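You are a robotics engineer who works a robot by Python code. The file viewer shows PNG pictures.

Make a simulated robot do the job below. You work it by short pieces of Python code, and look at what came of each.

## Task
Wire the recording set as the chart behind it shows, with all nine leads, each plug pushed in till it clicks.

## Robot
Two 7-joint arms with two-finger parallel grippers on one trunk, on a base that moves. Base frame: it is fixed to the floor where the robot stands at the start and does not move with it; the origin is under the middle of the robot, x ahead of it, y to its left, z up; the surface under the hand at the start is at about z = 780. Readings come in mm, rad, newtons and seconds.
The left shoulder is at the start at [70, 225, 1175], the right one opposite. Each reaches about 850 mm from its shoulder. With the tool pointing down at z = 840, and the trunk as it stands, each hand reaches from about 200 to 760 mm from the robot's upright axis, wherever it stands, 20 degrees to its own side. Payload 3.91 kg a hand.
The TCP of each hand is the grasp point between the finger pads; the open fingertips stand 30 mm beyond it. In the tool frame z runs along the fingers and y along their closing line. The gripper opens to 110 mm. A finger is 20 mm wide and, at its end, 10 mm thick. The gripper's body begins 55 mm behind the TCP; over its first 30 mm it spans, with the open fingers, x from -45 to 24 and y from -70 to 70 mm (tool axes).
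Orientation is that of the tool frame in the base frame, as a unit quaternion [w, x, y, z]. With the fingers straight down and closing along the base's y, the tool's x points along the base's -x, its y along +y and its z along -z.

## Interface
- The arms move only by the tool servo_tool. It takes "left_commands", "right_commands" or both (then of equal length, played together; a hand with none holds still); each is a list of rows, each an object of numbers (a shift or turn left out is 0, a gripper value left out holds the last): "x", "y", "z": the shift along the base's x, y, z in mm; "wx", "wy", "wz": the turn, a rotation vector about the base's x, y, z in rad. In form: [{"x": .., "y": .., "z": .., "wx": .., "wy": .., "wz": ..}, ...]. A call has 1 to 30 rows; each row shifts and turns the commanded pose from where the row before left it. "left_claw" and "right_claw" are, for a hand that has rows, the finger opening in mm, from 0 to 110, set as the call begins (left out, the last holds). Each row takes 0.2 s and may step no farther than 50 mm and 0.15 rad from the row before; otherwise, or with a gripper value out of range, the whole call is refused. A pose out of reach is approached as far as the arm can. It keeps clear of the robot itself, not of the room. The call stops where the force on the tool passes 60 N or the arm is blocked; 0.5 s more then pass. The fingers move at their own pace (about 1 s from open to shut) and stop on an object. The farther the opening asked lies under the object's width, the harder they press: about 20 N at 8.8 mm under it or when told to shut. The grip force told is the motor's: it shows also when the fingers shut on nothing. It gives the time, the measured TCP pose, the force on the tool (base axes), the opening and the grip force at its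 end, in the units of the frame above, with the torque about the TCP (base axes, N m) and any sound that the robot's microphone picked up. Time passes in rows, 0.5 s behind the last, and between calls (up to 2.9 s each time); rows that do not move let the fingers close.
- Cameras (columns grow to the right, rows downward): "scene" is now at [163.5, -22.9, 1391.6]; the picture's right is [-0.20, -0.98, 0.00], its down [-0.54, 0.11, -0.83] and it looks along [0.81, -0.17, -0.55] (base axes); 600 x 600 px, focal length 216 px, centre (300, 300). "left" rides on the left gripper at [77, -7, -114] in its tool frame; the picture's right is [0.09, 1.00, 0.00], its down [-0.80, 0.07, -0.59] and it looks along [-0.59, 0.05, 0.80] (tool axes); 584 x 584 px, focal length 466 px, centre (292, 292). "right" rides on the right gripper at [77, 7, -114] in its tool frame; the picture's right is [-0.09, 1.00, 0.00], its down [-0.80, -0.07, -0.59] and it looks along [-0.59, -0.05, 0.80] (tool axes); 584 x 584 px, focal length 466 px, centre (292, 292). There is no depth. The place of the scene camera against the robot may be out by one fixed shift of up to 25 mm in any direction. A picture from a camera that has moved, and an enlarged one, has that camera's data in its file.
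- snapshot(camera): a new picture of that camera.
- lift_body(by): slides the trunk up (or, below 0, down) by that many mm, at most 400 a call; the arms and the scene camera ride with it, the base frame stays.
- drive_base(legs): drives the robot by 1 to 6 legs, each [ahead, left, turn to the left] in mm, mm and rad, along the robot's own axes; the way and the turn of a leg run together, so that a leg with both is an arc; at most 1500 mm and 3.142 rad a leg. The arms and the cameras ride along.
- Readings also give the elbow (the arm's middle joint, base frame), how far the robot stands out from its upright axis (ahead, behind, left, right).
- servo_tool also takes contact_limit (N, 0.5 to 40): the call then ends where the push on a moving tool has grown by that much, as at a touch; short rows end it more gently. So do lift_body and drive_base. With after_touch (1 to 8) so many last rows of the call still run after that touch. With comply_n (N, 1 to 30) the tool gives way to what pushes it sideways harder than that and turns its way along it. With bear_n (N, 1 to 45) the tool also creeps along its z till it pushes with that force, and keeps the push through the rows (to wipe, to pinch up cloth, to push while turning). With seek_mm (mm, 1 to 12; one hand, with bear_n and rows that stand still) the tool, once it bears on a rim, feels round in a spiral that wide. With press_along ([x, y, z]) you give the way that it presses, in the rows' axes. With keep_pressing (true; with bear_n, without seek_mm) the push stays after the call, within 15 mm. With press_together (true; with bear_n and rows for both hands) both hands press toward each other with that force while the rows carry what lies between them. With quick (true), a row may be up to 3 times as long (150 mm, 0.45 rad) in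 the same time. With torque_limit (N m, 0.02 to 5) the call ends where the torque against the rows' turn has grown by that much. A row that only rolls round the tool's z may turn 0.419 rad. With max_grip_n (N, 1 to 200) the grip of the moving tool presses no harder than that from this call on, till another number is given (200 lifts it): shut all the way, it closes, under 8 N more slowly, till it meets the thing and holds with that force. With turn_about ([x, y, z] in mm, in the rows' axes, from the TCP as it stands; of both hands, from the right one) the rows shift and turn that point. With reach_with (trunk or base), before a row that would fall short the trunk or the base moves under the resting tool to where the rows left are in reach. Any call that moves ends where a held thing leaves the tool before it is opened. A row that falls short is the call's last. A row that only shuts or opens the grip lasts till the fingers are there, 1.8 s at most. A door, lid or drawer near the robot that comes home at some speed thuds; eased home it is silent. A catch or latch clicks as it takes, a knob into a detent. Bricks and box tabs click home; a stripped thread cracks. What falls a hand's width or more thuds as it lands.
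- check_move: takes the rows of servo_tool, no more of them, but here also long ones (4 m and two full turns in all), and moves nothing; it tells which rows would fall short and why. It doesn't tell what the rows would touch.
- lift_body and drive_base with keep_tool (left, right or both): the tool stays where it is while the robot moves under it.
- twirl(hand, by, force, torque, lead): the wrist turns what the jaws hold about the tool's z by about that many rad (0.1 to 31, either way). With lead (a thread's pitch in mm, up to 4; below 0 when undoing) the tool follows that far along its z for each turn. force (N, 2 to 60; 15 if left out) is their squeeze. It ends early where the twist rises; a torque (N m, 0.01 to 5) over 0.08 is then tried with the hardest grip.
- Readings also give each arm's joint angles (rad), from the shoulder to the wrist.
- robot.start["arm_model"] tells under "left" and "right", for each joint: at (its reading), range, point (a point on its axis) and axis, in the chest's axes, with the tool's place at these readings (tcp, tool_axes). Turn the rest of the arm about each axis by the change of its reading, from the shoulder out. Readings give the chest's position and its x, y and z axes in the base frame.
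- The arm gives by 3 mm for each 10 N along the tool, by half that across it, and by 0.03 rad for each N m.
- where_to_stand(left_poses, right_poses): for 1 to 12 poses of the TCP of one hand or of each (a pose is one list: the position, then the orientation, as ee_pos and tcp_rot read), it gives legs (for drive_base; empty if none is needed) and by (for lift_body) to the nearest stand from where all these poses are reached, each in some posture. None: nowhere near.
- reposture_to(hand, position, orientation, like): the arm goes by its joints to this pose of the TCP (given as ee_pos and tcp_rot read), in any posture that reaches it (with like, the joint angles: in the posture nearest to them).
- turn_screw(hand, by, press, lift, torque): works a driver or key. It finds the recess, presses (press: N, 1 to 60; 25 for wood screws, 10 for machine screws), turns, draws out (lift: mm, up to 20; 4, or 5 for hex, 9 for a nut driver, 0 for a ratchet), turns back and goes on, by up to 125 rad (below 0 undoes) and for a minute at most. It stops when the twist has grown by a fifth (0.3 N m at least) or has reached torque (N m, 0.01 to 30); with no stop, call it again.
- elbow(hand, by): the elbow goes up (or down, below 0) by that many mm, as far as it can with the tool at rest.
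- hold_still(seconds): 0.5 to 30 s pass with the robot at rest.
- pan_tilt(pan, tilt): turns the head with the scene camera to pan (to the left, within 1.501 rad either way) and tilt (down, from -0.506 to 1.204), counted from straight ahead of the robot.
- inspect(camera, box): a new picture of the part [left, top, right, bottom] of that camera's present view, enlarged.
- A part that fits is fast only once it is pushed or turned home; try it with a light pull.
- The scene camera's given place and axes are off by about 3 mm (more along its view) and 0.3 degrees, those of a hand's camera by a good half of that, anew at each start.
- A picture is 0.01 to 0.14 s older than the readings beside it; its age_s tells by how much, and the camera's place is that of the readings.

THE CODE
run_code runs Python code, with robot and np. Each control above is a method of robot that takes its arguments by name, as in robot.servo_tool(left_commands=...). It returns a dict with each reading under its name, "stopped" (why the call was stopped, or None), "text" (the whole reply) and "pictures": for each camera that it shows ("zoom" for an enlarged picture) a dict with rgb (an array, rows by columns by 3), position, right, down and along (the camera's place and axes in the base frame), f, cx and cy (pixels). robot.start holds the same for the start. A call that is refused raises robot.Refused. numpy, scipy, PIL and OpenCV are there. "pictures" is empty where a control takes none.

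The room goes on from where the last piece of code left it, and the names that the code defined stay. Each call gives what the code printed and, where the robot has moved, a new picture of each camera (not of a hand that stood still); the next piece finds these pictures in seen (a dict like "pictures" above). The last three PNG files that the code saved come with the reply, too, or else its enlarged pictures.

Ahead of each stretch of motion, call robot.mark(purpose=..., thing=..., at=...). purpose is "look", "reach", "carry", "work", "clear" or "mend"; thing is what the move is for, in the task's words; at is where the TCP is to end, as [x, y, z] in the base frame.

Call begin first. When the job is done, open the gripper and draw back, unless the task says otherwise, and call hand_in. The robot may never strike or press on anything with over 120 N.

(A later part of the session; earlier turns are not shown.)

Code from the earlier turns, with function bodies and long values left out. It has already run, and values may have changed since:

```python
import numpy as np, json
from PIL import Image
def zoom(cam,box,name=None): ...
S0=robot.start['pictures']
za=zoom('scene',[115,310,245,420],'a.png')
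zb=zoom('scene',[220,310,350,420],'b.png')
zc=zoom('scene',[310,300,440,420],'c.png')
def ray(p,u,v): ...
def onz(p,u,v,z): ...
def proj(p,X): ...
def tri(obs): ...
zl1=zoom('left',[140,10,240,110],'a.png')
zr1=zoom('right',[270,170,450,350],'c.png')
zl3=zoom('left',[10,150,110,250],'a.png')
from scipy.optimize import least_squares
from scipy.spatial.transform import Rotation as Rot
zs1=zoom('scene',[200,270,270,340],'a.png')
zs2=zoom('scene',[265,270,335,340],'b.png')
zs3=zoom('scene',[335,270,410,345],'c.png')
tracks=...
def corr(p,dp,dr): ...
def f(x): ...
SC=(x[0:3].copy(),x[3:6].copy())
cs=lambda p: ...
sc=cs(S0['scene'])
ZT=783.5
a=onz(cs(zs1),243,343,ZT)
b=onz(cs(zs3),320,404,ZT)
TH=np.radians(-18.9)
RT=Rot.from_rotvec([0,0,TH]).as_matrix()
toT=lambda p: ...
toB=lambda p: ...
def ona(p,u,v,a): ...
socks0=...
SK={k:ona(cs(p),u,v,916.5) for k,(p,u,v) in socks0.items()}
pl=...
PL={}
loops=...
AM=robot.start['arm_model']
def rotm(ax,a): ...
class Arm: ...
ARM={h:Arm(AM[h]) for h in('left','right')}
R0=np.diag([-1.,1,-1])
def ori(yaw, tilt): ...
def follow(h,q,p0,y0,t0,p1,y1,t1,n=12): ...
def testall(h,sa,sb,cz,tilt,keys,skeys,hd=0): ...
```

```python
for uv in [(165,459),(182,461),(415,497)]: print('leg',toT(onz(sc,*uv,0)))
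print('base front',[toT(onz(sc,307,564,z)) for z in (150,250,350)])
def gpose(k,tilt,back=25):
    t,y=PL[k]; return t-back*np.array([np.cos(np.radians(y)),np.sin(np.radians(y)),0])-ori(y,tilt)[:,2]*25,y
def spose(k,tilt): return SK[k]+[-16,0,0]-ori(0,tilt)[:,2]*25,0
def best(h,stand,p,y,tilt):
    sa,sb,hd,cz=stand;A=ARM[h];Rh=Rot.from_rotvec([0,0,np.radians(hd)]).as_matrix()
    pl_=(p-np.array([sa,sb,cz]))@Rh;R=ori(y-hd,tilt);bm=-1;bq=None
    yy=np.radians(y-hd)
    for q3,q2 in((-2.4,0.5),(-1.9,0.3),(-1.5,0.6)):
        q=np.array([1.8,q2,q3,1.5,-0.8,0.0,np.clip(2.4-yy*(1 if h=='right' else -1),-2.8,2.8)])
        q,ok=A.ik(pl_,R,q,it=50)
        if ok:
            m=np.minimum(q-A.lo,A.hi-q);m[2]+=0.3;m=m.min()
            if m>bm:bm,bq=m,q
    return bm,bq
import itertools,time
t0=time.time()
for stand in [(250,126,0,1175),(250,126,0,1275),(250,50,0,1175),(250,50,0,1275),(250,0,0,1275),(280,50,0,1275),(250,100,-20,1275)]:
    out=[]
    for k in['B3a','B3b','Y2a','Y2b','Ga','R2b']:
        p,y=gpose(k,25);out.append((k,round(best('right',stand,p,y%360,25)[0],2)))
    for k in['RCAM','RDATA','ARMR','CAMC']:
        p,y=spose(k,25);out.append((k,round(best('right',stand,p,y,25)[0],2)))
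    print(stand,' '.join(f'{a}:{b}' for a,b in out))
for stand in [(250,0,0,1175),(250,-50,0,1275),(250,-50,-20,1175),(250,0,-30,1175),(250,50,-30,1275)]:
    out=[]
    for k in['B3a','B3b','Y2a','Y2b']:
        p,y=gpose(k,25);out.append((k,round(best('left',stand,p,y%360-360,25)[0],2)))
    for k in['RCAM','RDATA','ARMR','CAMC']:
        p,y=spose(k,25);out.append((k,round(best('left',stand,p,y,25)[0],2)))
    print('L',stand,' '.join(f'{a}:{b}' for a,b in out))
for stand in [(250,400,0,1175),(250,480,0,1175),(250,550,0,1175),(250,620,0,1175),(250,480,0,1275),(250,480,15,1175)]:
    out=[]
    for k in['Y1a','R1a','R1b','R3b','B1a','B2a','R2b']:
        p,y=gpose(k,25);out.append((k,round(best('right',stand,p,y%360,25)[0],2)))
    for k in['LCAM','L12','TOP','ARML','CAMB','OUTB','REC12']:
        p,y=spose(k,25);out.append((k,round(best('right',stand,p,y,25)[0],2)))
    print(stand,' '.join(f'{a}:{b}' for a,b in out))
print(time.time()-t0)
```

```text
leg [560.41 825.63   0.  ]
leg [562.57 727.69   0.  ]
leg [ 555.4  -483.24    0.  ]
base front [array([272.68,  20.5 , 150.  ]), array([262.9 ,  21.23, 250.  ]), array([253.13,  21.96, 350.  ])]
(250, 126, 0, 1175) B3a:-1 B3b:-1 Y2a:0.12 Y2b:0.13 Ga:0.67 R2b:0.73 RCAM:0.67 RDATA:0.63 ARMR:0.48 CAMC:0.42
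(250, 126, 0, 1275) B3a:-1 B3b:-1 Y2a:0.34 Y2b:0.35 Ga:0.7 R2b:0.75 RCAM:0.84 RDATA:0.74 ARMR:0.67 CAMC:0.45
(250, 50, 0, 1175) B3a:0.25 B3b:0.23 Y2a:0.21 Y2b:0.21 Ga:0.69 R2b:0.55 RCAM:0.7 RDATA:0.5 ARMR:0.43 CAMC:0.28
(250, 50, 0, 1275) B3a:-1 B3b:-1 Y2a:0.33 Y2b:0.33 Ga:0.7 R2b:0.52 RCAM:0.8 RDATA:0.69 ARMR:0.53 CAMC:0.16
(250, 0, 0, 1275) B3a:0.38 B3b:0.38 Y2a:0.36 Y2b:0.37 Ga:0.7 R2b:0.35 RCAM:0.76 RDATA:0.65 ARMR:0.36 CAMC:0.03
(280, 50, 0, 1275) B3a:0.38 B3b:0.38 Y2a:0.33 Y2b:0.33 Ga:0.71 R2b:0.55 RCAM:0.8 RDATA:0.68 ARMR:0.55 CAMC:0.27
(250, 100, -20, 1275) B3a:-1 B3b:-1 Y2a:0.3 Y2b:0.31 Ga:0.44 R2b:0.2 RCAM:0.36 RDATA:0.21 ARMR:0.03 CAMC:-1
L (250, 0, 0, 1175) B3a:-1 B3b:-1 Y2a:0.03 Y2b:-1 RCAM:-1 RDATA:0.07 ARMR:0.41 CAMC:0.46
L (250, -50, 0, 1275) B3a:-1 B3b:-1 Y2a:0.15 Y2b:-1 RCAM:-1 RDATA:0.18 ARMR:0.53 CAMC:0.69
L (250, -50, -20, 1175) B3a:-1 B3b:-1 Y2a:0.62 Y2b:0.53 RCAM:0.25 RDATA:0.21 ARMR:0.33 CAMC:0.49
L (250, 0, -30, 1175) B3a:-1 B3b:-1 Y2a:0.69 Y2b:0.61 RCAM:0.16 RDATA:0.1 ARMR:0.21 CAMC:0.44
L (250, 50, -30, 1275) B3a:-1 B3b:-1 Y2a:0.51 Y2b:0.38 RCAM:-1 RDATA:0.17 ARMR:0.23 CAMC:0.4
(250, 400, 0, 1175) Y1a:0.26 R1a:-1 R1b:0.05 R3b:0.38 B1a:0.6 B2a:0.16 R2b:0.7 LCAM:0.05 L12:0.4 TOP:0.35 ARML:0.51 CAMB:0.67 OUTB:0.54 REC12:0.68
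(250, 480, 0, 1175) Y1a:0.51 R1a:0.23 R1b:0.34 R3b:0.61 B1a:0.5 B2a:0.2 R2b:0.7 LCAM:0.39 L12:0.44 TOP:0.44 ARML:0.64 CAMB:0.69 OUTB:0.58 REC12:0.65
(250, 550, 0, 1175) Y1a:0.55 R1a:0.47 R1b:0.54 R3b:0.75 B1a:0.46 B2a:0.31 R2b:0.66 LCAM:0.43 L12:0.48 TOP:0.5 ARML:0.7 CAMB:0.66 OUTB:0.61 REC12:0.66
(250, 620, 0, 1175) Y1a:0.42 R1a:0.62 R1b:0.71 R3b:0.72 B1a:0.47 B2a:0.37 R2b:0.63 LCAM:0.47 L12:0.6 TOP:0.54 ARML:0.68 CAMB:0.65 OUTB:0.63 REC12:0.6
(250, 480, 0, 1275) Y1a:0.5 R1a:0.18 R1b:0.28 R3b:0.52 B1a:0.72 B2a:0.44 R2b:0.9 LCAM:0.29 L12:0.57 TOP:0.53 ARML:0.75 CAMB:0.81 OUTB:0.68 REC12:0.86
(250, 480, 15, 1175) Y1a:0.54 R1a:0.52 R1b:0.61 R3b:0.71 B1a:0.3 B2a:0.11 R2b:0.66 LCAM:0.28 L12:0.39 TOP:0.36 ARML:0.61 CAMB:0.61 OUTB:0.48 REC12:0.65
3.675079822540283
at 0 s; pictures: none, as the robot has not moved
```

```python
for stand in [(260,-20,-15,1175),(260,-30,-20,1175),(260,0,-20,1175),(260,-40,-15,1175),(260,-40,-15,1225),(260,-40,-10,1225)]:
    out=[]
    for k in['Y2a','Y2b']:
        p,y=gpose(k,26);out.append((k,round(best('left',stand,p,y,26)[0],2),round(best('left',stand,p+[0,0,80],y,26)[0],2)))
    for k in['RDATA','ARMR']:
        p,y=spose(k,26);m,q=best('left',stand,p,y,26);out.append((k,round(m,2),q))
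    print('L',stand,out)

ST=dict(robot.start)
def upd(r):
    for k,v in r.items():
        if k not in('pictures',): ST[k]=v
    return r
def q2R(q): return Rot.from_quat([q[1],q[2],q[3],q[0]]).as_matrix()
def R2q(R):
    q=Rot.from_matrix(R).as_quat();return [q[3],q[0],q[1],q[2]]
YAW={'left':18.9,'right':18.9}
def pose(h,r=None):
    r=r or ST; return toT(np.array(r[h+'_ee_pos'],float)),RT.T@q2R(r[h+'_tcp_rot'])
def ypr(R,near=0):
    M=R@R0.T; y,p,ro=Rot.from_matrix(M).as_euler('ZYX',degrees=True)
    y+=360*np.round((near-y)/360); return np.array([y,-p,ro])
def ori3(e): return Rot.from_euler('ZYX',[e[0],-e[1],e[2]],degrees=True).as_matrix()@R0
def plan(h,wps,v=40,w=0.13,blend=40,ease=True,n=None):
    p,R=pose(h);e=ypr(R,YAW[h])
    P=[np.concatenate([p,e])]+[np.concatenate([a,(list(b)+[0])[:3]]) for a,b in wps]
    P=np.array(P,float);k=v/np.degrees(w)
    L=np.array([max(np.linalg.norm(d[:3]),k*np.linalg.norm(d[3:]),1e-3) for d in np.diff(P,axis=0)]);S=np.concatenate([[0],np.cumsum(L)])
    ss=np.linspace(0,S[-1],600);Q=np.stack([np.interp(ss,S,P[:,i]) for i in range(6)],1)
    if len(P)>2 and blend>0:
        m=int(min(blend,L[0]*0.95,L[-1]*0.95)/S[-1]*600)
        if m>0:
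            Qp=np.vstack([2*Q[0]-Q[m:0:-1],Q,2*Q[-1]-Q[-2:-m-2:-1]])
            Q=np.stack([np.convolve(Qp[:,i],np.ones(2*m+1)/(2*m+1),'valid') for i in range(6)],1)
    if n is None: n=int(np.ceil(S[-1]/v))+(2 if ease else 0)
    wts=np.ones(n)
    if ease and n>=4: wts[0]=wts[-1]=0.35;wts[1]=wts[-2]=0.75
    u=np.concatenate([[0],np.cumsum(wts)])/wts.sum()*S[-1]
    Z=np.stack([np.interp(u,ss,Q[:,i]) for i in range(6)],1)
    rows=[]
    for a,b in zip(Z[:-1],Z[1:]):
        d=toB(b[:3]-a[:3]);rv=toB(Rot.from_matrix(ori3(b[3:])@ori3(a[3:]).T).as_rotvec())
        rows.append(dict(x=float(d[0]),y=float(d[1]),z=float(d[2]),wx=float(rv[0]),wy=float(rv[1]),wz=float(rv[2])))
    return rows,Z
def status(h,r=None):
    r=r or ST;p,R=pose(h,r)
    print(h,'t',r['time_s'],'pos',p,'ypr',ypr(R,YAW[h]),'F',toT(np.array(r[h+'_force'])),'M',toT(np.array(r[h+'_torque'])),'w',r[h+'_width'],'g',r[h+'_finger_force'],'stop',r['stopped'])
    known=('time_s','left_','right_','trunk travel','robot x','stands out','chest','head pan')
    ex=[l for l in r['text'].split('\n') if l.strip() and not l.startswith(known)]
    if ex: print('   ',' | '.join(ex))
def run(h,rows,claw=None,**kw):
    a={h+'_commands':rows}
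    if claw is not None:a[h+'_claw']=float(claw)
    r=upd(robot.servo_tool(**a,**kw));status(h);return r
def go(h,wps,claw=None,check=False,pk={},**kw):
    rows,Z=plan(h,wps,**pk)
    if check:
        r=robot.check_move(**{h+'_commands':rows[:30]});print(len(rows),r['text']);return r
    while rows:
        k=len(rows) if len(rows)<=30 else (len(rows)+1)//2
        a={h+'_commands':rows[:k]}
        if claw is not None:a[h+'_claw']=float(claw)
        r=upd(robot.servo_tool(**a,**kw));rows=rows[k:]
        YAW[h]=ypr(pose(h)[1],Z[len(Z)-1-len(rows)][3] if not r['stopped'] else YAW[h])[0]
        if r['stopped']:break
    status(h);return r
def mark(purpose,thing,pT): robot.mark(purpose=purpose,thing=thing,at=[float(a) for a in toB(pT)])
def base_now():
    x,y,hd=ST['robot x, y, heading'];p=toT([x,y,0]);return np.array([p[0],p[1],np.degrees(hd-TH)])
def leg_to(a,b,hd,frm=None):
    c=base_now() if frm is None else frm;ph=np.radians(hd-c[2]);d=np.array([a-c[0],b-c[1]]);an=-(np.radians(c[2])+ph/2)
    d=np.array([[np.cos(an),-np.sin(an)],[np.sin(an),np.cos(an)]])@d
    if abs(ph)>1e-4:d*=(ph/2)/np.sin(ph/2)
    return [float(d[0]),float(d[1]),float(ph)]
print(base_now(),leg_to(260,-25,-18));status('left');status('right')
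```

```text
L (260, -20, -15, 1175) [('Y2a', np.float64(0.45), np.float64(0.47)), ('Y2b', np.float64(0.35), np.float64(0.38)), ('RDATA', np.float64(0.21), array([ 1.55,  0.26, -1.89,  1.22, -1.11, -0.33,  2.79])), ('ARMR', np.float64(0.29), array([ 1.57,  0.57, -1.89,  1.47, -1.07, -0.38,  2.71]))]
L (260, -30, -20, 1175) [('Y2a', np.float64(0.56), np.float64(0.6)), ('Y2b', np.float64(0.5), np.float64(0.52)), ('RDATA', np.float64(0.16), array([ 1.57,  0.43, -1.9 ,  1.36, -1.12, -0.36,  2.84])), ('ARMR', np.float64(0.27), array([ 1.58,  0.74, -1.91,  1.59, -1.07, -0.41,  2.73]))]
L (260, 0, -20, 1175) [('Y2a', np.float64(0.5), np.float64(0.52)), ('Y2b', np.float64(0.41), np.float64(0.43)), ('RDATA', np.float64(0.14), array([ 1.57,  0.33, -1.9 ,  1.27, -1.13, -0.34,  2.86])), ('ARMR', np.float64(0.23), array([ 1.58,  0.64, -1.91,  1.53, -1.09, -0.4 ,  2.78]))]
L (260, -40, -15, 1175) [('Y2a', np.float64(0.52), np.float64(0.53)), ('Y2b', np.float64(0.41), np.float64(0.44)), ('RDATA', np.float64(0.22), array([ 1.56,  0.32, -1.89,  1.28, -1.11, -0.35,  2.78])), ('ARMR', np.float64(0.32), array([ 1.57,  0.63, -1.89,  1.51, -1.06, -0.39,  2.68]))]
L (260, -40, -15, 1225) [('Y2a', np.float64(0.51), np.float64(0.51)), ('Y2b', np.float64(0.39), np.float64(0.43)), ('RDATA', np.float64(0.27), array([ 1.46,  0.29, -1.92,  1.2 , -1.01, -0.38,  2.73])), ('ARMR', np.float64(0.37), array([ 1.47,  0.6 , -1.92,  1.44, -0.95, -0.43,  2.63]))]
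L (260, -40, -10, 1225) [('Y2a', np.float64(0.39), np.float64(0.42)), ('Y2b', np.float64(0.26), np.float64(0.31)), ('RDATA', np.float64(0.33), array([ 1.45,  0.15, -1.9 ,  1.08, -1.  , -0.35,  2.67])), ('ARMR', np.float64(0.41), array([ 1.46,  0.46, -1.91,  1.34, -0.95, -0.4 ,  2.59]))]
[ 0.06  0.76 18.79] [264.2758440747327, -28.01921420688001, -0.6420264939859075]
left t 0.0 pos [ 477.21  369.92 1180.8 ] ypr [18.9   0.34 -0.11] F [ 0.09  0.66 -0.8 ] M [0.02 0.02 0.  ] w 110.1 g 0.1 stop None
right t 0.0 pos [ 534.04  -35.95 1179.1 ] ypr [18.9 -0.   0. ] F [ 0.03 -0.41 -0.4 ] M [0. 0. 0.] w 110.0 g 0.1 stop None
at 0 s; pictures: none, as the robot has not moved
```

```python
mark('reach','right yellow lead',gpose('Y2a',26)[0])
r=upd(robot.drive_base(legs=[leg_to(260,-25,-15)]));print(r['text']);print(base_now())
YAW={'left':-15,'right':-15}
status('left');status('right')
```

```text
time_s: 3.0
left_ee_pos: [821.9, -268.0, 1181.4]
left_tcp_rot: [0.002, 0.293, 0.956, 0.0]
left_force: [-0.1, 1.2, -0.8]
left_torque: [-0.01, -0.01, 0.01]
left_width: 110.1
left_finger_force: 0.0
left_joint angles: [2.473, 0.129, -2.546, 1.084, -1.464, 1.121, 2.11]
left_elbow: [603.1, -49.0, 1398.6]
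right_ee_pos: [532.4, -556.6, 1179.8]
right_tcp_rot: [-0.001, 0.293, 0.956, 0.0]
right_force: [-0.2, -0.1, -1.1]
right_torque: [-0.01, 0.01, 0.01]
right_width: 110.0
right_finger_force: 0.1
right_joint angles: [2.653, 0.405, -2.375, 1.527, -1.463, 0.951, 2.328]
right_elbow: [230.3, -503.4, 1416.6]
trunk travel left (down, up): [-670.0, 270.0]
robot x, y, heading: [237.1, -107.3, -0.592]
stands out: [622.0, 265.0, 328.0, 411.0]
chest position: [243.3, -112.2, 1174.1]
chest axes: [[0.8284, -0.5601, -0.0046], [0.5602, 0.8284, 0.0004], [0.0036, -0.0029, 1.0]]
head pan, tilt: [-0.206, 0.583]
[259.07 -24.71 -15.02]
left t 3.0 pos [ 864.4    12.68 1181.4 ] ypr [-15.18   0.22   0.07] F [-0.48  1.1  -0.8 ] M [-0.01 -0.01  0.01] w 110.1 g 0.0 stop None
right t 3.0 pos [ 683.99 -354.14 1179.8 ] ypr [-15.18  -0.11  -0.03] F [-0.16 -0.16 -1.1 ] M [-0.01  0.01  0.01] w 110.0 g 0.1 stop None
at 3 s; pictures: scene, right, left
```

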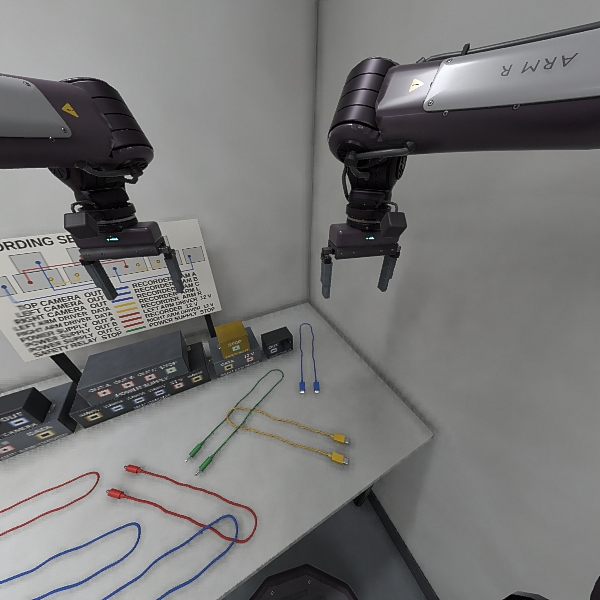

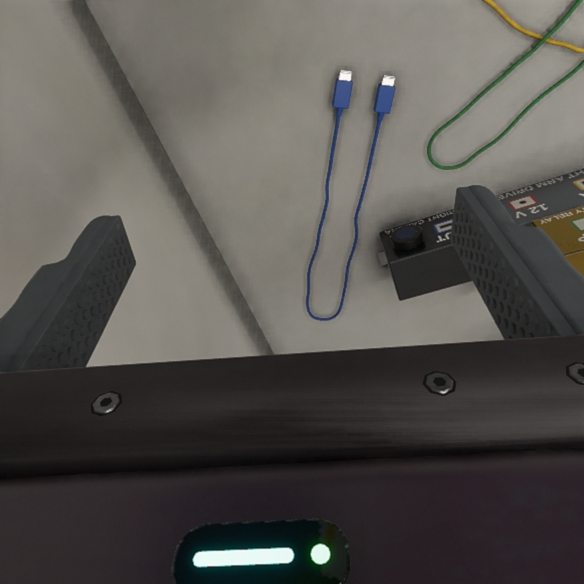

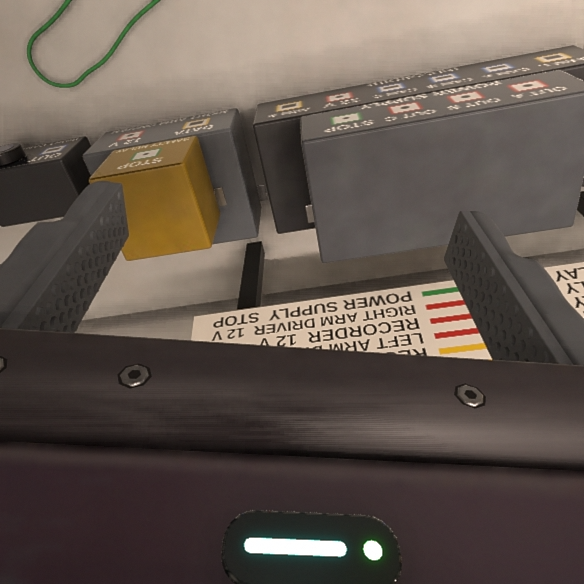

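```python
S1=dict(seen)
c1=zoom('scene',[95,235,225,365],'a.png')
c2=zoom('scene',[185,310,295,420],'b.png')
c3=zoom('scene',[290,400,370,480],'c.png')
```

```text
at 3 s; pictures: a.png, b.png, c.png
```

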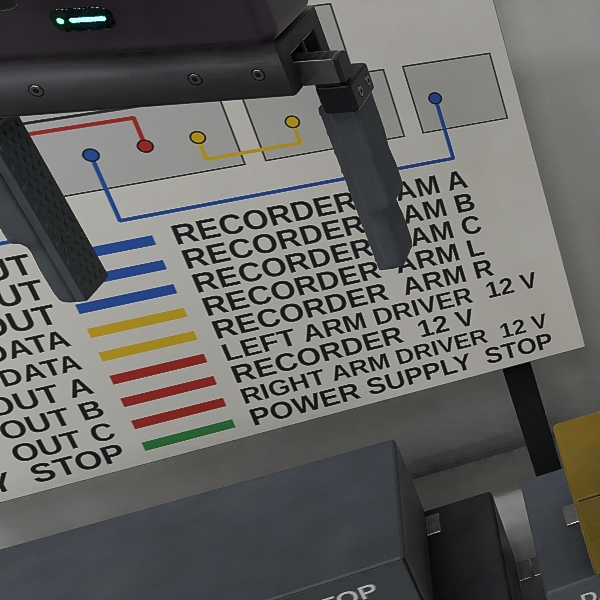

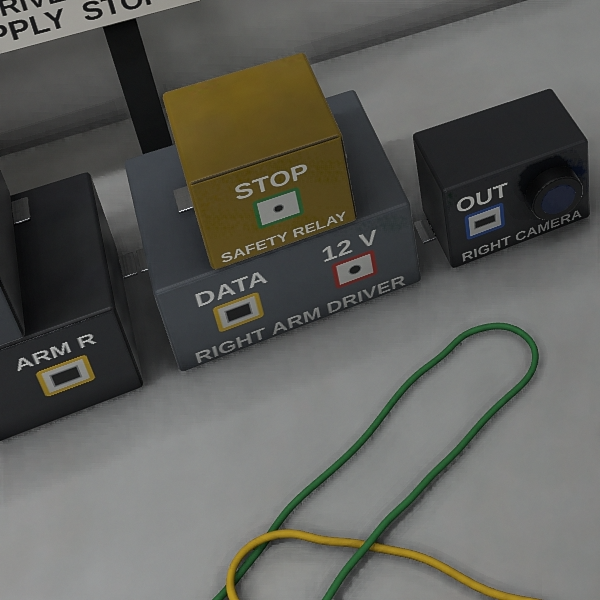

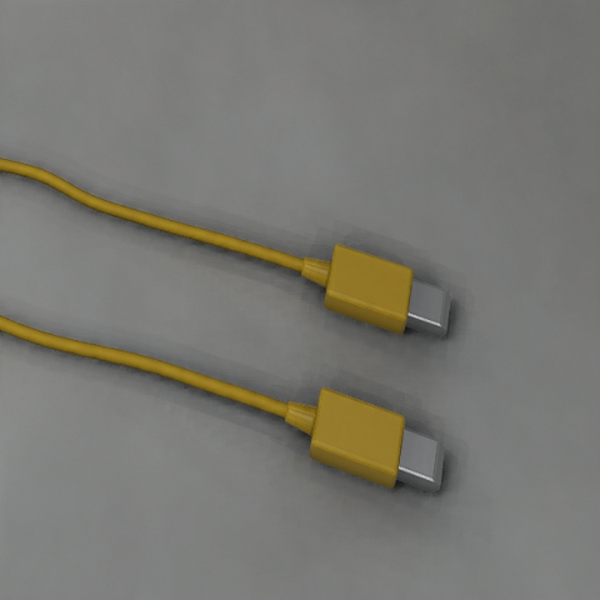

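```python
c4=zoom('left',[110,20,370,280],'a.png')
c5=zoom('right',[315,50,415,150],'b.png')
c6=zoom('scene',[70,340,200,470],'c.png')
```

```text
at 3 s; pictures: a.png, b.png, c.png
```

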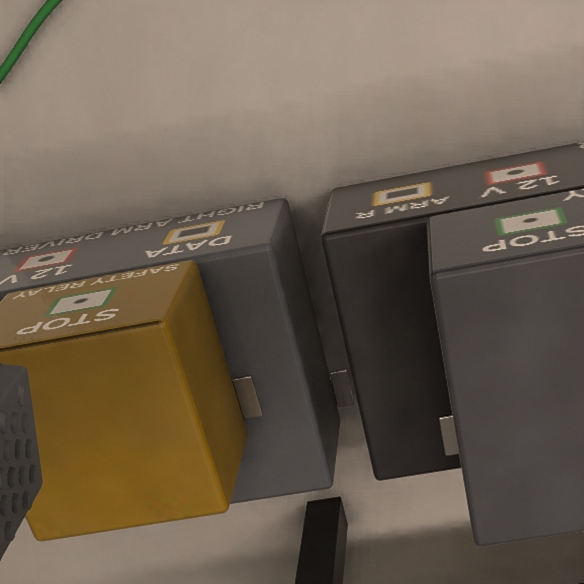

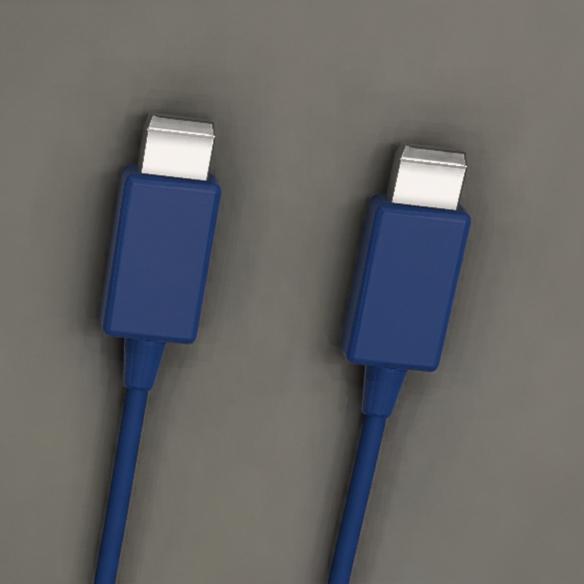

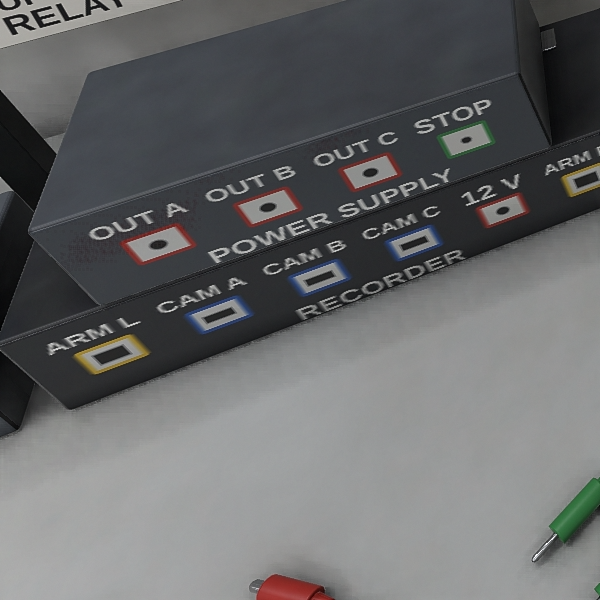

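```python
import cv2
CAL={'s':np.zeros(6),'l':np.zeros(6),'r':np.zeros(6)}
def cc(p,k,c=None):
    """corrected camera, in the set's frame"""
    c=CAL[k] if c is None else c
    M=np.array([p['right'],p['down'],p['along']],float).T
    U,_,Vt=np.linalg.svd(M);M=RT.T@U@Vt
    q=dict(p);q['position']=toT(np.array(p['position'],float))+M@c[:3]
    M=M@Rot.from_rotvec(c[3:]).as_matrix();q['right'],q['down'],q['along']=M.T
    return q
OBS=[]  # name, cam, pic, u, v
for i,t in enumerate(tracks):
    nm={12:'R12',13:'RDATA',14:'ARMR'}.get(i,('z%d' if i in (0,1,2,3,6,7,10,11,15,16) else 'p%d')%i)
    for k,p,u,v in t:
        if not(nm in socks0 and k=='s'): OBS.append((nm,k,p,u,v))
for k,(p,u,v) in socks0.items(): OBS.append((k,'s',p,u,v))
for k,u,v in[('ARMR',66,376),('RDATA',238,312),('R12',354,269),('RSTOP',278,208),('RCAM',485,221)]:OBS.append((k,'s',c2,u,v))
for k,u,v in[('ARML',112,354),('CAMA',219,314),('CAMB',319,277),('CAMC',413,243),('REC12',503,211),('OUTA',159,244),('OUTB',268,207),('OUTC',371,172),('PSTOP',466,140)]:OBS.append((k,'s',c6,u,v))
for k,u,v in[('ARMR',402,193),('REC12',515,172),('PSTOP',531,220),('RDATA',194,232),('R12',46,259),('RSTOP',81,301)]:OBS.append((k,'l',c4,u,v))
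OBS+=[('zB3b','r',c5,138,389),('zB3b','s',zc,493,247),('zB3a','r',c5,376,415),('zB3a','s',zc,434,225),('zY2b','s',c3,303,267),('zY2b','s',zc,493,415),('zY2a','s',c3,288,412),('zY2a','s',zc,463,457)]
UP=['TOP','OUTA','OUTB','OUTC','PSTOP','RSTOP'];SN=list(socks0)
PRI=[]
def bundle():
    global SK,FACE
    names=sorted({o[0] for o in OBS if o[0] not in SN})
    X0=[tri([(cc(p,k),u,v) for n_,k,p,u,v in OBS if n_==n])[0] for n in names]
    x0=np.concatenate([CAL['s'],CAL['l'],CAL['r'],[916.5,0,815.5,885.5],[SK[k][1] for k in SN]]+X0)
    def pts(x):
        d={k:np.array([x[18]+x[19]*x[22+i],x[22+i],x[21] if k in UP else x[20]]) for i,k in enumerate(SN)}
        d.update({n:x[40+3*i:43+3*i] for i,n in enumerate(names)});return d
    def f(x):
        d=pts(x);c={'s':x[:6],'l':x[6:12],'r':x[12:18]};cache={};out=[]
        for n,k,p,u,v in OBS:
            if id(p) not in cache:cache[id(p)]=cc(p,k,c[k])
            q=cache[id(p)];dist=np.linalg.norm(d[n]-q['position'])
            out+=list((proj(q,d[n])-[u,v])/np.hypot(1.0,0.25*p['f']/dist))
        out+=list(x[0:3]/15)+list(x[3:6]/0.005)+list(x[6:9]/1.5)+list(x[9:12]/0.003)+list(x[12:15]/1.5)+list(x[15:18]/0.003)
        zs=np.array([d[n][2] for n in names if n[0]=='z']);out+=list((zs-zs.mean())/0.8)
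        for n,i,val,sg in PRI: out.append((d[n][i]-val)/sg)
        return np.array(out)
    s=least_squares(f,x0,x_scale='jac',loss='soft_l1');x=s.x
    CAL['s'],CAL['l'],CAL['r']=x[:6].copy(),x[6:12].copy(),x[12:18].copy()
    d=pts(x);SK={k:d[k] for k in SN};FACE=x[18:22]
    sd=np.sqrt(np.diag(np.linalg.inv(s.jac.T@s.jac)))
    for k in CAL:print(k,CAL[k][:3],CAL[k][3:]*1000)
    print('face',x[18],'slope mrad',x[19]*1000,'z',x[20:22],'sd',sd[18:23],'rms',np.sqrt(np.mean(s.fun**2)),'zplug',np.mean([d[n][2] for n in names if n[0]=='z']))
    print({k:round(float(SK[k][1]),1) for k in SN});return d
D=bundle();print({k:v for k,v in D.items() if k[0]=='z' and len(k)==4})
def topview(q,c,yaw,z,half=(35,25),res=8):
    u=np.array([np.cos(np.radians(yaw)),np.sin(np.radians(yaw)),0]);v=np.array([-u[1],u[0],0])
    X,Y=np.meshgrid(np.arange(-half[0]*res,half[0]*res)/res,np.arange(-half[1]*res,half[1]*res)/res)
    P=np.array([c[0],c[1],z])+X[...,None]*u-Y[...,None]*v
    uv=proj(q,P.reshape(-1,3)).reshape(*X.shape,2).astype(np.float32)
    return cv2.remap(q['rgb'],uv[...,0]-0.5,uv[...,1]-0.5,cv2.INTER_LINEAR)
ims=[]
for p,k,key,z in[(zl1,'l','B2a',795),(c5,'r','B3a',795),(c3,'s','Y2a',796),(zl3,'l','R2b',790),(zr1,'r','Ga',790),(zr1,'r','R2a',790)]:
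    t,y=PL[key];c=t-20*np.array([np.cos(np.radians(y)),np.sin(np.radians(y)),0])
    im=topview(cc(p,k),c,y,z,(32,18),10)
    for i in range(0,640,50):cv2.line(im,(i,0),(i,12),(0,0,0),1)
    ims.append(im)
Image.fromarray(np.vstack([np.hstack(ims[i:i+2]) for i in(0,2,4)])).save('a.png')
```

```text
s [ 6.01 11.98 -0.33] [-2.28 -0.69  2.5 ]
l [-0.16 -0.17 -0.68] [ 0.47 -3.63 -5.14]
r [-0.23  0.73  1.09] [-1.45 -1.24 -1.49]
face 908.6337437736274 slope mrad -2.3124108440744777 z [823.68 892.73] sd [1.91 0.   1.94 1.87 2.6 ] rms 0.6378138577956548 zplug 792.2852414336106
{'LCAM': 493.5, 'L12': 409.0, 'LDATA': 340.3, 'TOP': 350.2, 'ARML': 246.2, 'CAMA': 196.9, 'CAMB': 147.4, 'CAMC': 98.2, 'REC12': 48.2, 'ARMR': -1.5, 'OUTA': 196.6, 'OUTB': 147.4, 'OUTC': 97.6, 'PSTOP': 48.5, 'RDATA': -95.1, 'R12': -164.4, 'RCAM': -248.5, 'RSTOP': -129.5}
{'zB3a': array([ 782.11, -293.09,  792.15]), 'zB3b': array([ 762.93, -332.1 ,  792.17]), 'zY2a': array([ 570.56, -252.24,  792.19]), 'zY2b': array([ 604.01, -280.06,  792.43])}
at 3 s; pictures: a.png
```

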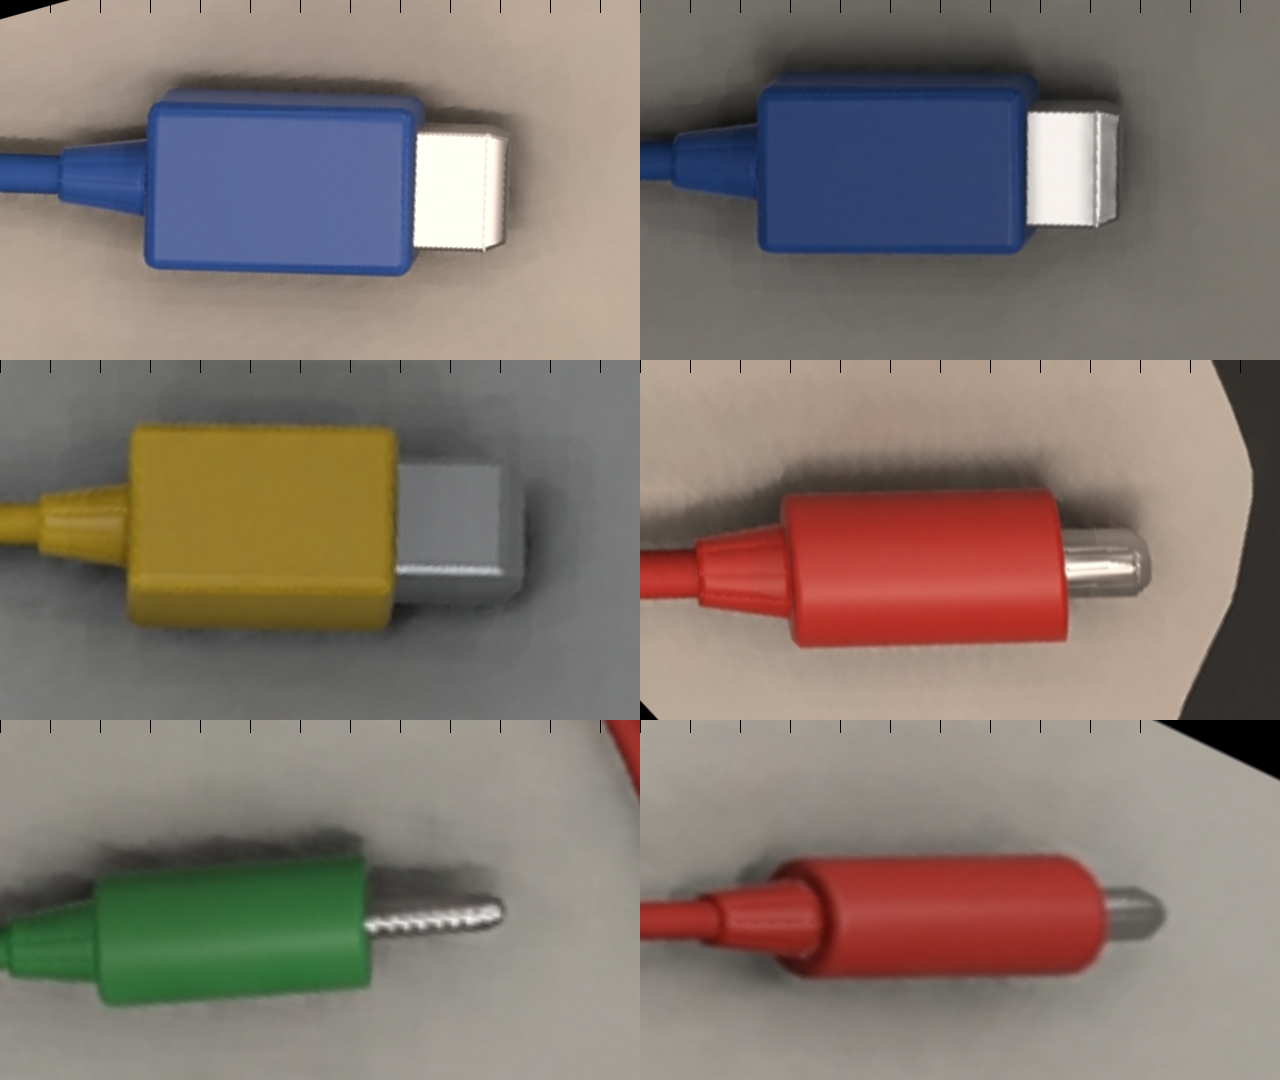

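```python
for p in (c1,c2,c3,c4,c5,c6): p['stand']=1
def bundle(so=5.0,sworld=False,verbose=True,nom=False,store=True):
    global SK,FACE
    names=sorted({o[0] for o in OBS if o[0] not in SN})
    X0=[tri([(cc(p,k),u,v) for n_,k,p,u,v in OBS if n_==n])[0] for n in names]
    ns=max(o[2].get('stand',0) for o in OBS);N=40+3*len(names)
    x0=np.concatenate([CAL['s'],CAL['l'],CAL['r'],[916.5,0,815.5,885.5],[SK[k][1] for k in SN]]+X0+[np.zeros(3*ns+3)])
    def pts(x):
        d={k:np.array([x[18]+x[19]*x[22+i],x[22+i],x[21] if k in UP else x[20]]) for i,k in enumerate(SN)}
        d.update({n:x[40+3*i:43+3*i] for i,n in enumerate(names)});return d
    def f(x):
        d=pts(x);c={'s':x[:6],'l':x[6:12],'r':x[12:18]};cache={};out=[]
        for n,k,p,u,v in OBS:
            if id(p) not in cache:
                q=cc(p,k,c[k]);st=p.get('stand',0)
                if k=='s':q['position']=q['position']+x[-3:]
                if st<ns:
                    o=x[N+3*st:N+3*st+3];q=corr(q,np.array([o[0],o[1],0]),[0,0,o[2]])
                cache[id(p)]=q
            q=cache[id(p)];dist=np.linalg.norm(d[n]-q['position'])
            out+=list((proj(q,d[n])-[u,v])/np.hypot(1.0,0.25*p['f']/dist))
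        out+=list(x[0:3]/(3 if sworld else 15))+list(x[3:6]/0.005)+list(x[6:9]/1.5)+list(x[9:12]/0.003)+list(x[12:15]/1.5)+list(x[15:18]/0.003)
        out+=list(x[-3:]/(15 if sworld else 0.01))
        for st in range(ns): out+=list(x[N+3*st:N+3*st+3]/[so,so,so/500])
        zs=np.array([d[n][2] for n in names if n[0]=='z']);out+=list((zs-zs.mean())/0.8)
        for n,i,val,sg in PRI: out.append((d[n][i]-val)/sg)
        return np.array(out)
    s=least_squares(f,x0,x_scale='jac',loss='soft_l1');x=s.x
    d=pts(x)
    if store:
        CAL['s'],CAL['l'],CAL['r']=x[:6].copy(),x[6:12].copy(),x[12:18].copy();SK={k:d[k] for k in SN};FACE=x[18:22]
    sd=np.sqrt(np.diag(np.linalg.inv(s.jac.T@s.jac)))
    for i,k in enumerate('slr'):print(k,x[6*i:6*i+3],x[6*i+3:6*i+6]*1000,end='; ')
    print('\nodo',x[N:-3]*np.tile([1,1,1000],ns),'sw',x[-3:])
    print('face',round(x[18],2),'slope mrad',round(x[19]*1000,2),'z',x[20:22],'sd',sd[18:23],'cost',round(s.cost,2),'zplug',np.mean([d[n][2] for n in names if n[0]=='z']))
    print({k:round(float(d[k][1]),1) for k in SN});return d
for so,sw in[(0.01,False),(5,False),(0.01,True),(5,True)]:
    print('---',so,sw);bundle(so,sw,store=False)
```

```text
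--- 0.01 False
s [ 6.01 11.99 -0.33] [-2.28 -0.69  2.5 ]; l [-0.16 -0.16 -0.68] [ 0.47 -3.62 -5.14]; r [-0.23  0.73  1.09] [-1.45 -1.24 -1.49]; 
odo [0. 0. 0.] sw [-0. -0. -0.]
face 908.63 slope mrad -2.31 z [823.68 892.73] sd [1.91 0.   1.94 1.87 2.6 ] cost 31.18 zplug 792.2832293531475
{'LCAM': 493.6, 'L12': 409.0, 'LDATA': 340.3, 'TOP': 350.2, 'ARML': 246.2, 'CAMA': 196.9, 'CAMB': 147.4, 'CAMC': 98.2, 'REC12': 48.2, 'ARMR': -1.5, 'OUTA': 196.6, 'OUTB': 147.4, 'OUTC': 97.6, 'PSTOP': 48.5, 'RDATA': -95.1, 'R12': -164.4, 'RCAM': -248.5, 'RSTOP': -129.5}
--- 5 False
s [ 4.6  15.77 -2.79] [0.15 0.86 5.56]; l [ 0.12 -0.02 -1.05] [ 1.22  0.37 -0.56]; r [-0.03  0.15  1.05] [-0.2   0.14  0.78]; 
odo [ 0.77 -0.12  3.73] sw [-0. -0. -0.]
face 909.51 slope mrad 0.3 z [821.11 890.36] sd [2.08 0.   3.52 3.14 4.54] cost 24.34 zplug 789.3846877030884
{'LCAM': 498.9, 'L12': 413.7, 'LDATA': 344.5, 'TOP': 354.4, 'ARML': 249.6, 'CAMA': 200.0, 'CAMB': 150.3, 'CAMC': 100.9, 'REC12': 50.8, 'ARMR': 1.0, 'OUTA': 199.8, 'OUTB': 150.3, 'OUTC': 100.3, 'PSTOP': 51.0, 'RDATA': -93.1, 'R12': -162.6, 'RCAM': -247.1, 'RSTOP': -127.7}
--- 0.01 True
s [ 3.76  1.49 -1.68] [-4.43  3.01  4.1 ]; l [-0.12  0.66 -0.09] [ 1.03  0.65 -0.97]; r [-0.26  0.16  0.61] [-0.57  1.62 -1.62]; 
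odo [ 0.  0. -0.] sw [-5.93  2.72 -8.4 ]
face 911.12 slope mrad 0.89 z [819.2  888.87] sd [1.84 0.   1.87 1.78 2.55] cost 19.44 zplug 789.5964473573396
{'LCAM': 498.6, 'L12': 413.5, 'LDATA': 344.4, 'TOP': 354.3, 'ARML': 249.7, 'CAMA': 200.0, 'CAMB': 150.1, 'CAMC': 100.6, 'REC12': 50.4, 'ARMR': 0.4, 'OUTA': 199.7, 'OUTB': 150.1, 'OUTC': 100.0, 'PSTOP': 50.7, 'RDATA': -94.0, 'R12': -163.7, 'RCAM': -248.7, 'RSTOP': -128.6}
--- 5 True
s [ 0.94  0.62 -0.4 ] [-5.68  4.27  4.07]; l [-0.13  0.49 -0.11] [ 1.52 -0.21 -0.62]; r [ 0.17 -0.25  0.19] [ 0.69  1.78 -1.03]; 
odo [ 2.36  0.95 -2.4 ] sw [-7.1   1.61 -7.91]
face 910.28 slope mrad 2.48 z [820.74 890.23] sd [2.06 0.   3.23 2.85 4.07] cost 17.73 zplug 790.7517169642439
{'LCAM': 496.3, 'L12': 411.6, 'LDATA': 342.9, 'TOP': 352.8, 'ARML': 248.7, 'CAMA': 199.2, 'CAMB': 149.5, 'CAMC': 100.1, 'REC12': 50.1, 'ARMR': 0.3, 'OUTA': 198.9, 'OUTB': 149.5, 'OUTC': 99.6, 'PSTOP': 50.3, 'RDATA': -93.8, 'R12': -163.3, 'RCAM': -248.2, 'RSTOP': -128.3}
at 3 s; pictures: none, as the robot has not moved
```

```python
D=bundle(5,True)
TILT=25.
dirv=lambda y:np.array([np.cos(np.radians(y)),np.sin(np.radians(y)),0])
def tcp_of(ft,yaw,tilt=TILT): return np.asarray(ft,float)-30*ori(yaw,tilt)[:,2]
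def ftip(h):
    p,R=pose(h);return p+30*R[:,2]
print(D['zY2a'],D['zY2b'])
ft=D['zY2a']+22*dirv(-135);ft[2]=789+45
pre=tcp_of(ft,-135)
r=go('left',[(pre+[45,45,70],(-120,23)),(pre,(-135,TILT))],check=True)
```

```text
s [ 0.94  0.62 -0.4 ] [-5.68  4.27  4.07]; l [-0.13  0.49 -0.11] [ 1.52 -0.21 -0.62]; r [ 0.17 -0.25  0.19] [ 0.69  1.78 -1.03]; 
odo [ 2.36  0.95 -2.4 ] sw [-7.1   1.61 -7.91]
face 910.28 slope mrad 2.48 z [820.74 890.23] sd [2.06 0.   3.23 2.85 4.07] cost 17.73 zplug 790.7517169642439
{'LCAM': 496.3, 'L12': 411.6, 'LDATA': 342.9, 'TOP': 352.8, 'ARML': 248.7, 'CAMA': 199.2, 'CAMB': 149.5, 'CAMC': 100.1, 'REC12': 50.1, 'ARMR': 0.3, 'OUTA': 198.9, 'OUTB': 149.5, 'OUTC': 99.6, 'PSTOP': 50.3, 'RDATA': -93.8, 'R12': -163.3, 'RCAM': -248.2, 'RSTOP': -128.3}
[ 569.1  -250.14  790.65] [ 602.45 -278.32  790.91]
19 every row is in reach
at 3 s; pictures: scene
```

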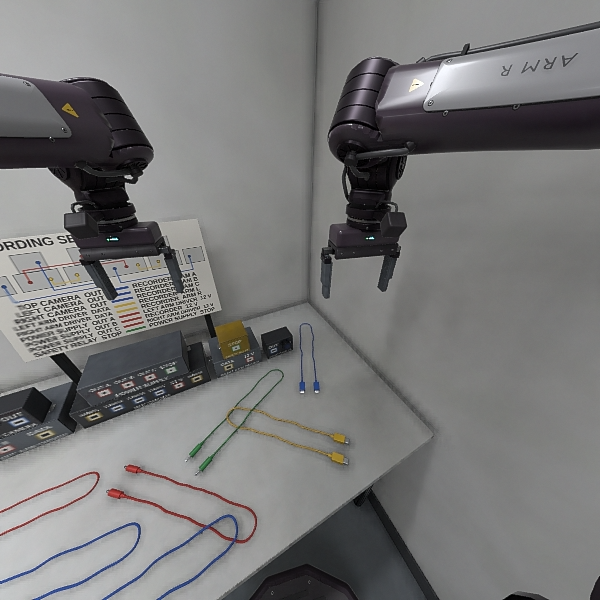

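```python
mark('reach','right yellow lead, first plug',pre-[0,0,45])
r=go('left',[(pre+[45,45,70],(-120,23)),(pre,(-135,TILT))],claw=30)
print(r['left_joint angles'],r['left_elbow'],r['chest position'])
def zat(cam,X,size,name=None):
    """enlarged picture round the point X"""
    k=cam[0];p=robot.snapshot(camera=cam)['pictures'][cam];u,v=proj(cc(p,k),X);W=p['rgb'].shape[0]
    u=np.clip(u,size/2,W-size/2);v=np.clip(v,size/2,W-size/2)
    z=zoom(cam,[u-size/2,v-size/2,u+size/2,v+size/2],name);z['stand']=STAND;return z
STAND=1
g1=zat('left',ft-[0,0,45],150,'a.png')
```

```text
left t 7.8 pos [ 559.06 -254.75  862.3 ] ypr [-135.06   24.87   -0.06] F [-0.13  0.06 -0.1 ] M [ 0.01 -0.01 -0.02] w 29.8 g 0.1 stop None
    left joints allow a turn about the tool's z of: [1.745, -2.094]
[1.932, -0.059, -2.192, 1.744, -0.443, 0.36, 1.389] [641.5, -149.7, 1268.8] [242.6, -113.0, 1175.6]
at 8 s; pictures: scene, left, a.png
```

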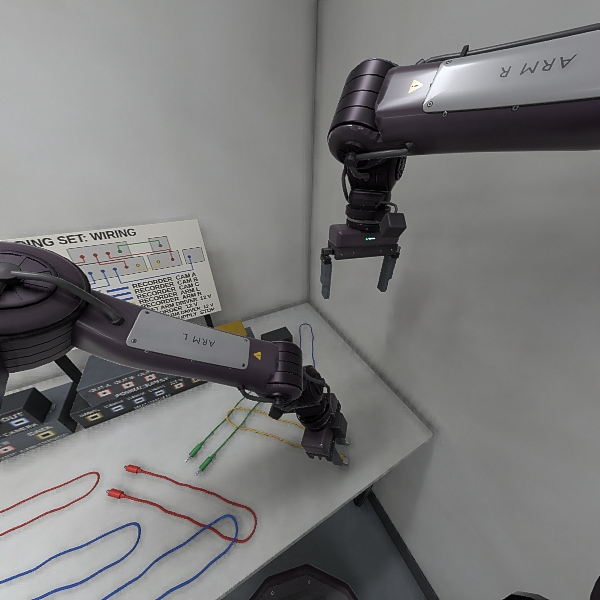

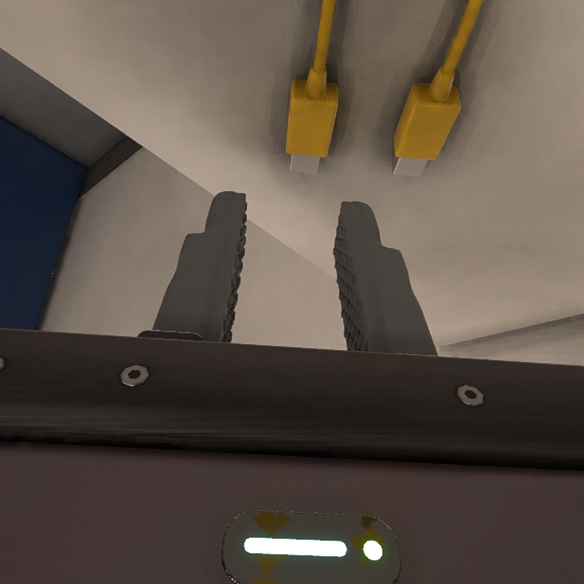

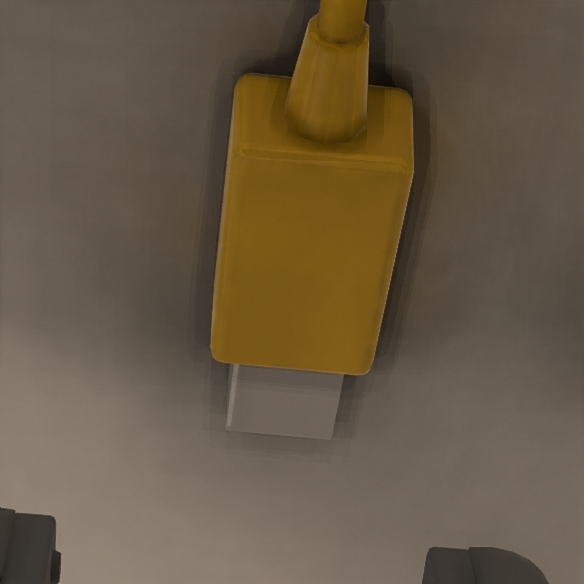

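```python
from scipy.spatial import ConvexHull
from scipy.ndimage import map_coordinates,gaussian_filter
# plug frame: origin at the shoulder (front face of the body) on the axis, x toward the tip
DIM={'Y':dict(L=26.,W=16.,H=11.,r=1.2,ml=12.,mw=12.,mh=6.),'B':dict(L=26.,W=16.,H=9.,r=1.2,ml=9.,mw=11.5,mh=4.5),
     'R':dict(L=26.,W=12.,H=12.,r=0.7,ml=9.5,mw=5.5,mh=5.5),'G':dict(L=26.,W=12.,H=12.,r=0.7,ml=14.,mw=3.5,mh=3.5)}
_s=np.array([[np.cos(a)*np.cos(b),np.sin(a)*np.cos(b),np.sin(b)] for a in np.linspace(0,2*np.pi,16,endpoint=False) for b in np.linspace(-np.pi/2,np.pi/2,9)])
def ring(x,r,n=48):
    a=np.linspace(0,2*np.pi,n,endpoint=False);return np.stack([np.full(n,x),r*np.cos(a),r*np.sin(a)],1)
def body_pts(c,d):
    r=d['r']
    if c in 'YB': return np.vstack([np.array([x,y,z])+r*_s for x in(-r,-d['L']+r) for y in(-d['W']/2+r,d['W']/2-r) for z in(-d['H']/2+r,d['H']/2-r)])
    R=d['W']/2;return np.vstack([ring(x,rr) for x,rr in[(0,R-r),(-.3*r,R-.3*r),(-r,R),(-d['L']+r,R),(-d['L']+.3*r,R-.3*r),(-d['L'],R-r)]])
def metal_pts(c,d):
    if c in 'YB': return np.array([[x,y*(d['mw']/2-k),z*(d['mh']/2-k)] for x,k in((0,0),(d['ml']-2,0),(d['ml'],0.8)) for y in(-1,1) for z in(-1,1)])
    R=d['mw']/2;return np.vstack([ring(0,R),ring(d['ml']-R*.7,R),ring(d['ml'],R*.45)])
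def tail_pts(d,l=9,g=0): return np.vstack([ring(-d['L'],3.6+g),ring(-d['L']-l,2.5+g)])
def plugness(rgb,c):
    f=gaussian_filter(rgb.astype(float),(1,1,0));R,G,B=f[...,0],f[...,1],f[...,2];s=R+G+B+30
    return {'Y':((R+G)/2-B)/s,'B':(B-(R+G)/2)/s,'R':(R-(G+B)/2)/s,'G':(G-(R+B)/2)/s}[c]
def Rp(e): return Rot.from_euler('ZYX',[e[0],-e[1],e[2]],degrees=True).as_matrix()   # yaw, pitch (nose up), roll
def hull2(q,P):
    uv=proj(q,P);i=ConvexHull(uv).vertices;return uv[i],i
def edges(q,c,d,x,rng,excl=None):
    M=Rp(x[3:6]);Pm=body_pts(c,d);uv,i=hull2(q,Pm@M.T+x[:3]);pm=plugness(q['rgb'],c)
    tl=hull2(q,tail_pts(d,14,1.0)@M.T+x[:3])[0].astype(np.float32)
    sc_=q['f']/np.linalg.norm(x[:3]-q['position']);out=[];cen=uv.mean(0)
    seg=np.linalg.norm(np.roll(uv,-1,0)-uv,axis=1);S=np.concatenate([[0],np.cumsum(seg)])
    for s in np.linspace(0,S[-1],140,endpoint=False):
        k=np.searchsorted(S,s,'right')-1;t=(s-S[k])/seg[k];k2=(k+1)%len(uv)
        p=uv[k]*(1-t)+uv[k2]*t;e=(uv[k2]-uv[k])/seg[k];n=np.array([e[1],-e[0]]);n*=np.sign(n@(p-cen))
        if cv2.pointPolygonTest(tl,(float(p[0]),float(p[1])),False)>=0:continue
        Xm=Pm[i[k]]*(1-t)+Pm[i[k2]]*t
        if excl is not None and excl(Xm):continue
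        ts=np.arange(-rng*sc_-4,rng*sc_+4,0.5);pp=p+ts[:,None]*n
        if pp.min()<1 or pp.max()>pm.shape[0]-1:continue
        val=map_coordinates(pm,[pp[:,1]-.5,pp[:,0]-.5],order=1);g=gaussian_filter(val,1.5);g=g[:-4]-g[4:];j=np.argmax(g)
        if g[j]<0.02:continue
        w=g[max(j-4,0):j+5].clip(0)**2;tt=(ts[2:-2][max(j-4,0):j+5]*w).sum()/w.sum()
        out.append((i[k],i[k2],t,p+tt*n,n,sc_))
    return out
def fit(q,c,x0,sig,rngs=(4,2,1,0.7),dims=(),excl=None,name=None,quiet=False):
    d=dict(DIM[c]);x0=np.array(list(x0)+[d[k] for k in dims],float);sig=np.array(list(sig)+[2.]*len(dims),float);x=x0.copy()
    for rng in rngs:
        E=edges(q,c,d,x,rng,excl);i1,i2,t,pt,n,sc_=[np.array(a) for a in zip(*E)]
        def f(y):
            dd=dict(d);dd.update(zip(dims,y[6:]));Pm=body_pts(c,dd);X=Pm[i1]*(1-t[:,None])+Pm[i2]*t[:,None]
            return ((proj(q,X@Rp(y[3:6]).T+y[:3])-pt)*n).sum(1)/sc_
        w=np.ones(len(t))
        for it in range(4):
            x=least_squares(lambda y:np.concatenate([w*f(y)/0.4,(y-x0)/sig]),x).x
            w=1/np.sqrt(1+(f(x)/(0.2*rng))**2)
        d.update(zip(dims,x[6:]))
    if not quiet:print('fit',c,x,'n',len(t),'med res',round(float(np.median(np.abs(f(x)))),3))
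    if name: overlay(q,c,x,name,d,pt)
    return x
def overlay(q,c,x,name,d=None,pt=(),extra=()):
    d=d or DIM[c];im=np.ascontiguousarray((255*(q['rgb']/255.)**0.75).astype(np.uint8));M=Rp(x[3:6])
    for P,col in[(body_pts(c,d),(0,255,255)),(metal_pts(c,d),(255,0,255)),(tail_pts(d),(255,255,255))]:
        cv2.polylines(im,[np.round((hull2(q,P@M.T+x[:3])[0]-.5)*16).astype(np.int32)],True,col,1,cv2.LINE_AA,4)
    for p in pt:cv2.circle(im,tuple(np.round(p-.5).astype(int)),1,(255,0,0),-1)
    for P in extra: cv2.polylines(im,[np.round((proj(q,P)-.5)*16).astype(np.int32)],True,(0,255,0),1,cv2.LINE_AA,4)
    Image.fromarray(im).save(name)
q=cc(g1,'l');s0=onz(q,291,367,795.5)
print(s0)
x=fit(q,'Y',[s0[0],s0[1],790,-135,0,0],[5,5,0.01,10,0.01,0.01],dims=('L','W','H'),name='a.png')
x=fit(q,'Y',[s0[0],s0[1],790,-135,0,0],[5,5,5,10,0.01,0.01],dims=('H',))
q3=cc(c3,'s');q3['position']=q3['position']+[-7.1,1.61,-7.91];s0=onz(q3,399,455,795)
x3=fit(q3,'Y',[s0[0],s0[1],790,-135,0,0],[5,5,0.01,10,0.01,0.01],dims=('L','W','H'),name='b.png')
```

```text
[ 551.19 -268.73  795.5 ]
fit Y [ 550.69 -269.36  790.   -135.27   -0.      0.     26.34   16.18   11.13] n 125 med res 0.043
fit Y [ 551.51 -268.39  791.27 -135.36    0.      0.     11.16] n 124 med res 0.042
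fit Y [ 544.18 -275.01  790.   -135.48   -0.     -0.     26.77   16.92   11.34] n 124 med res 0.042
at 8 s; pictures: a.png, b.png
```

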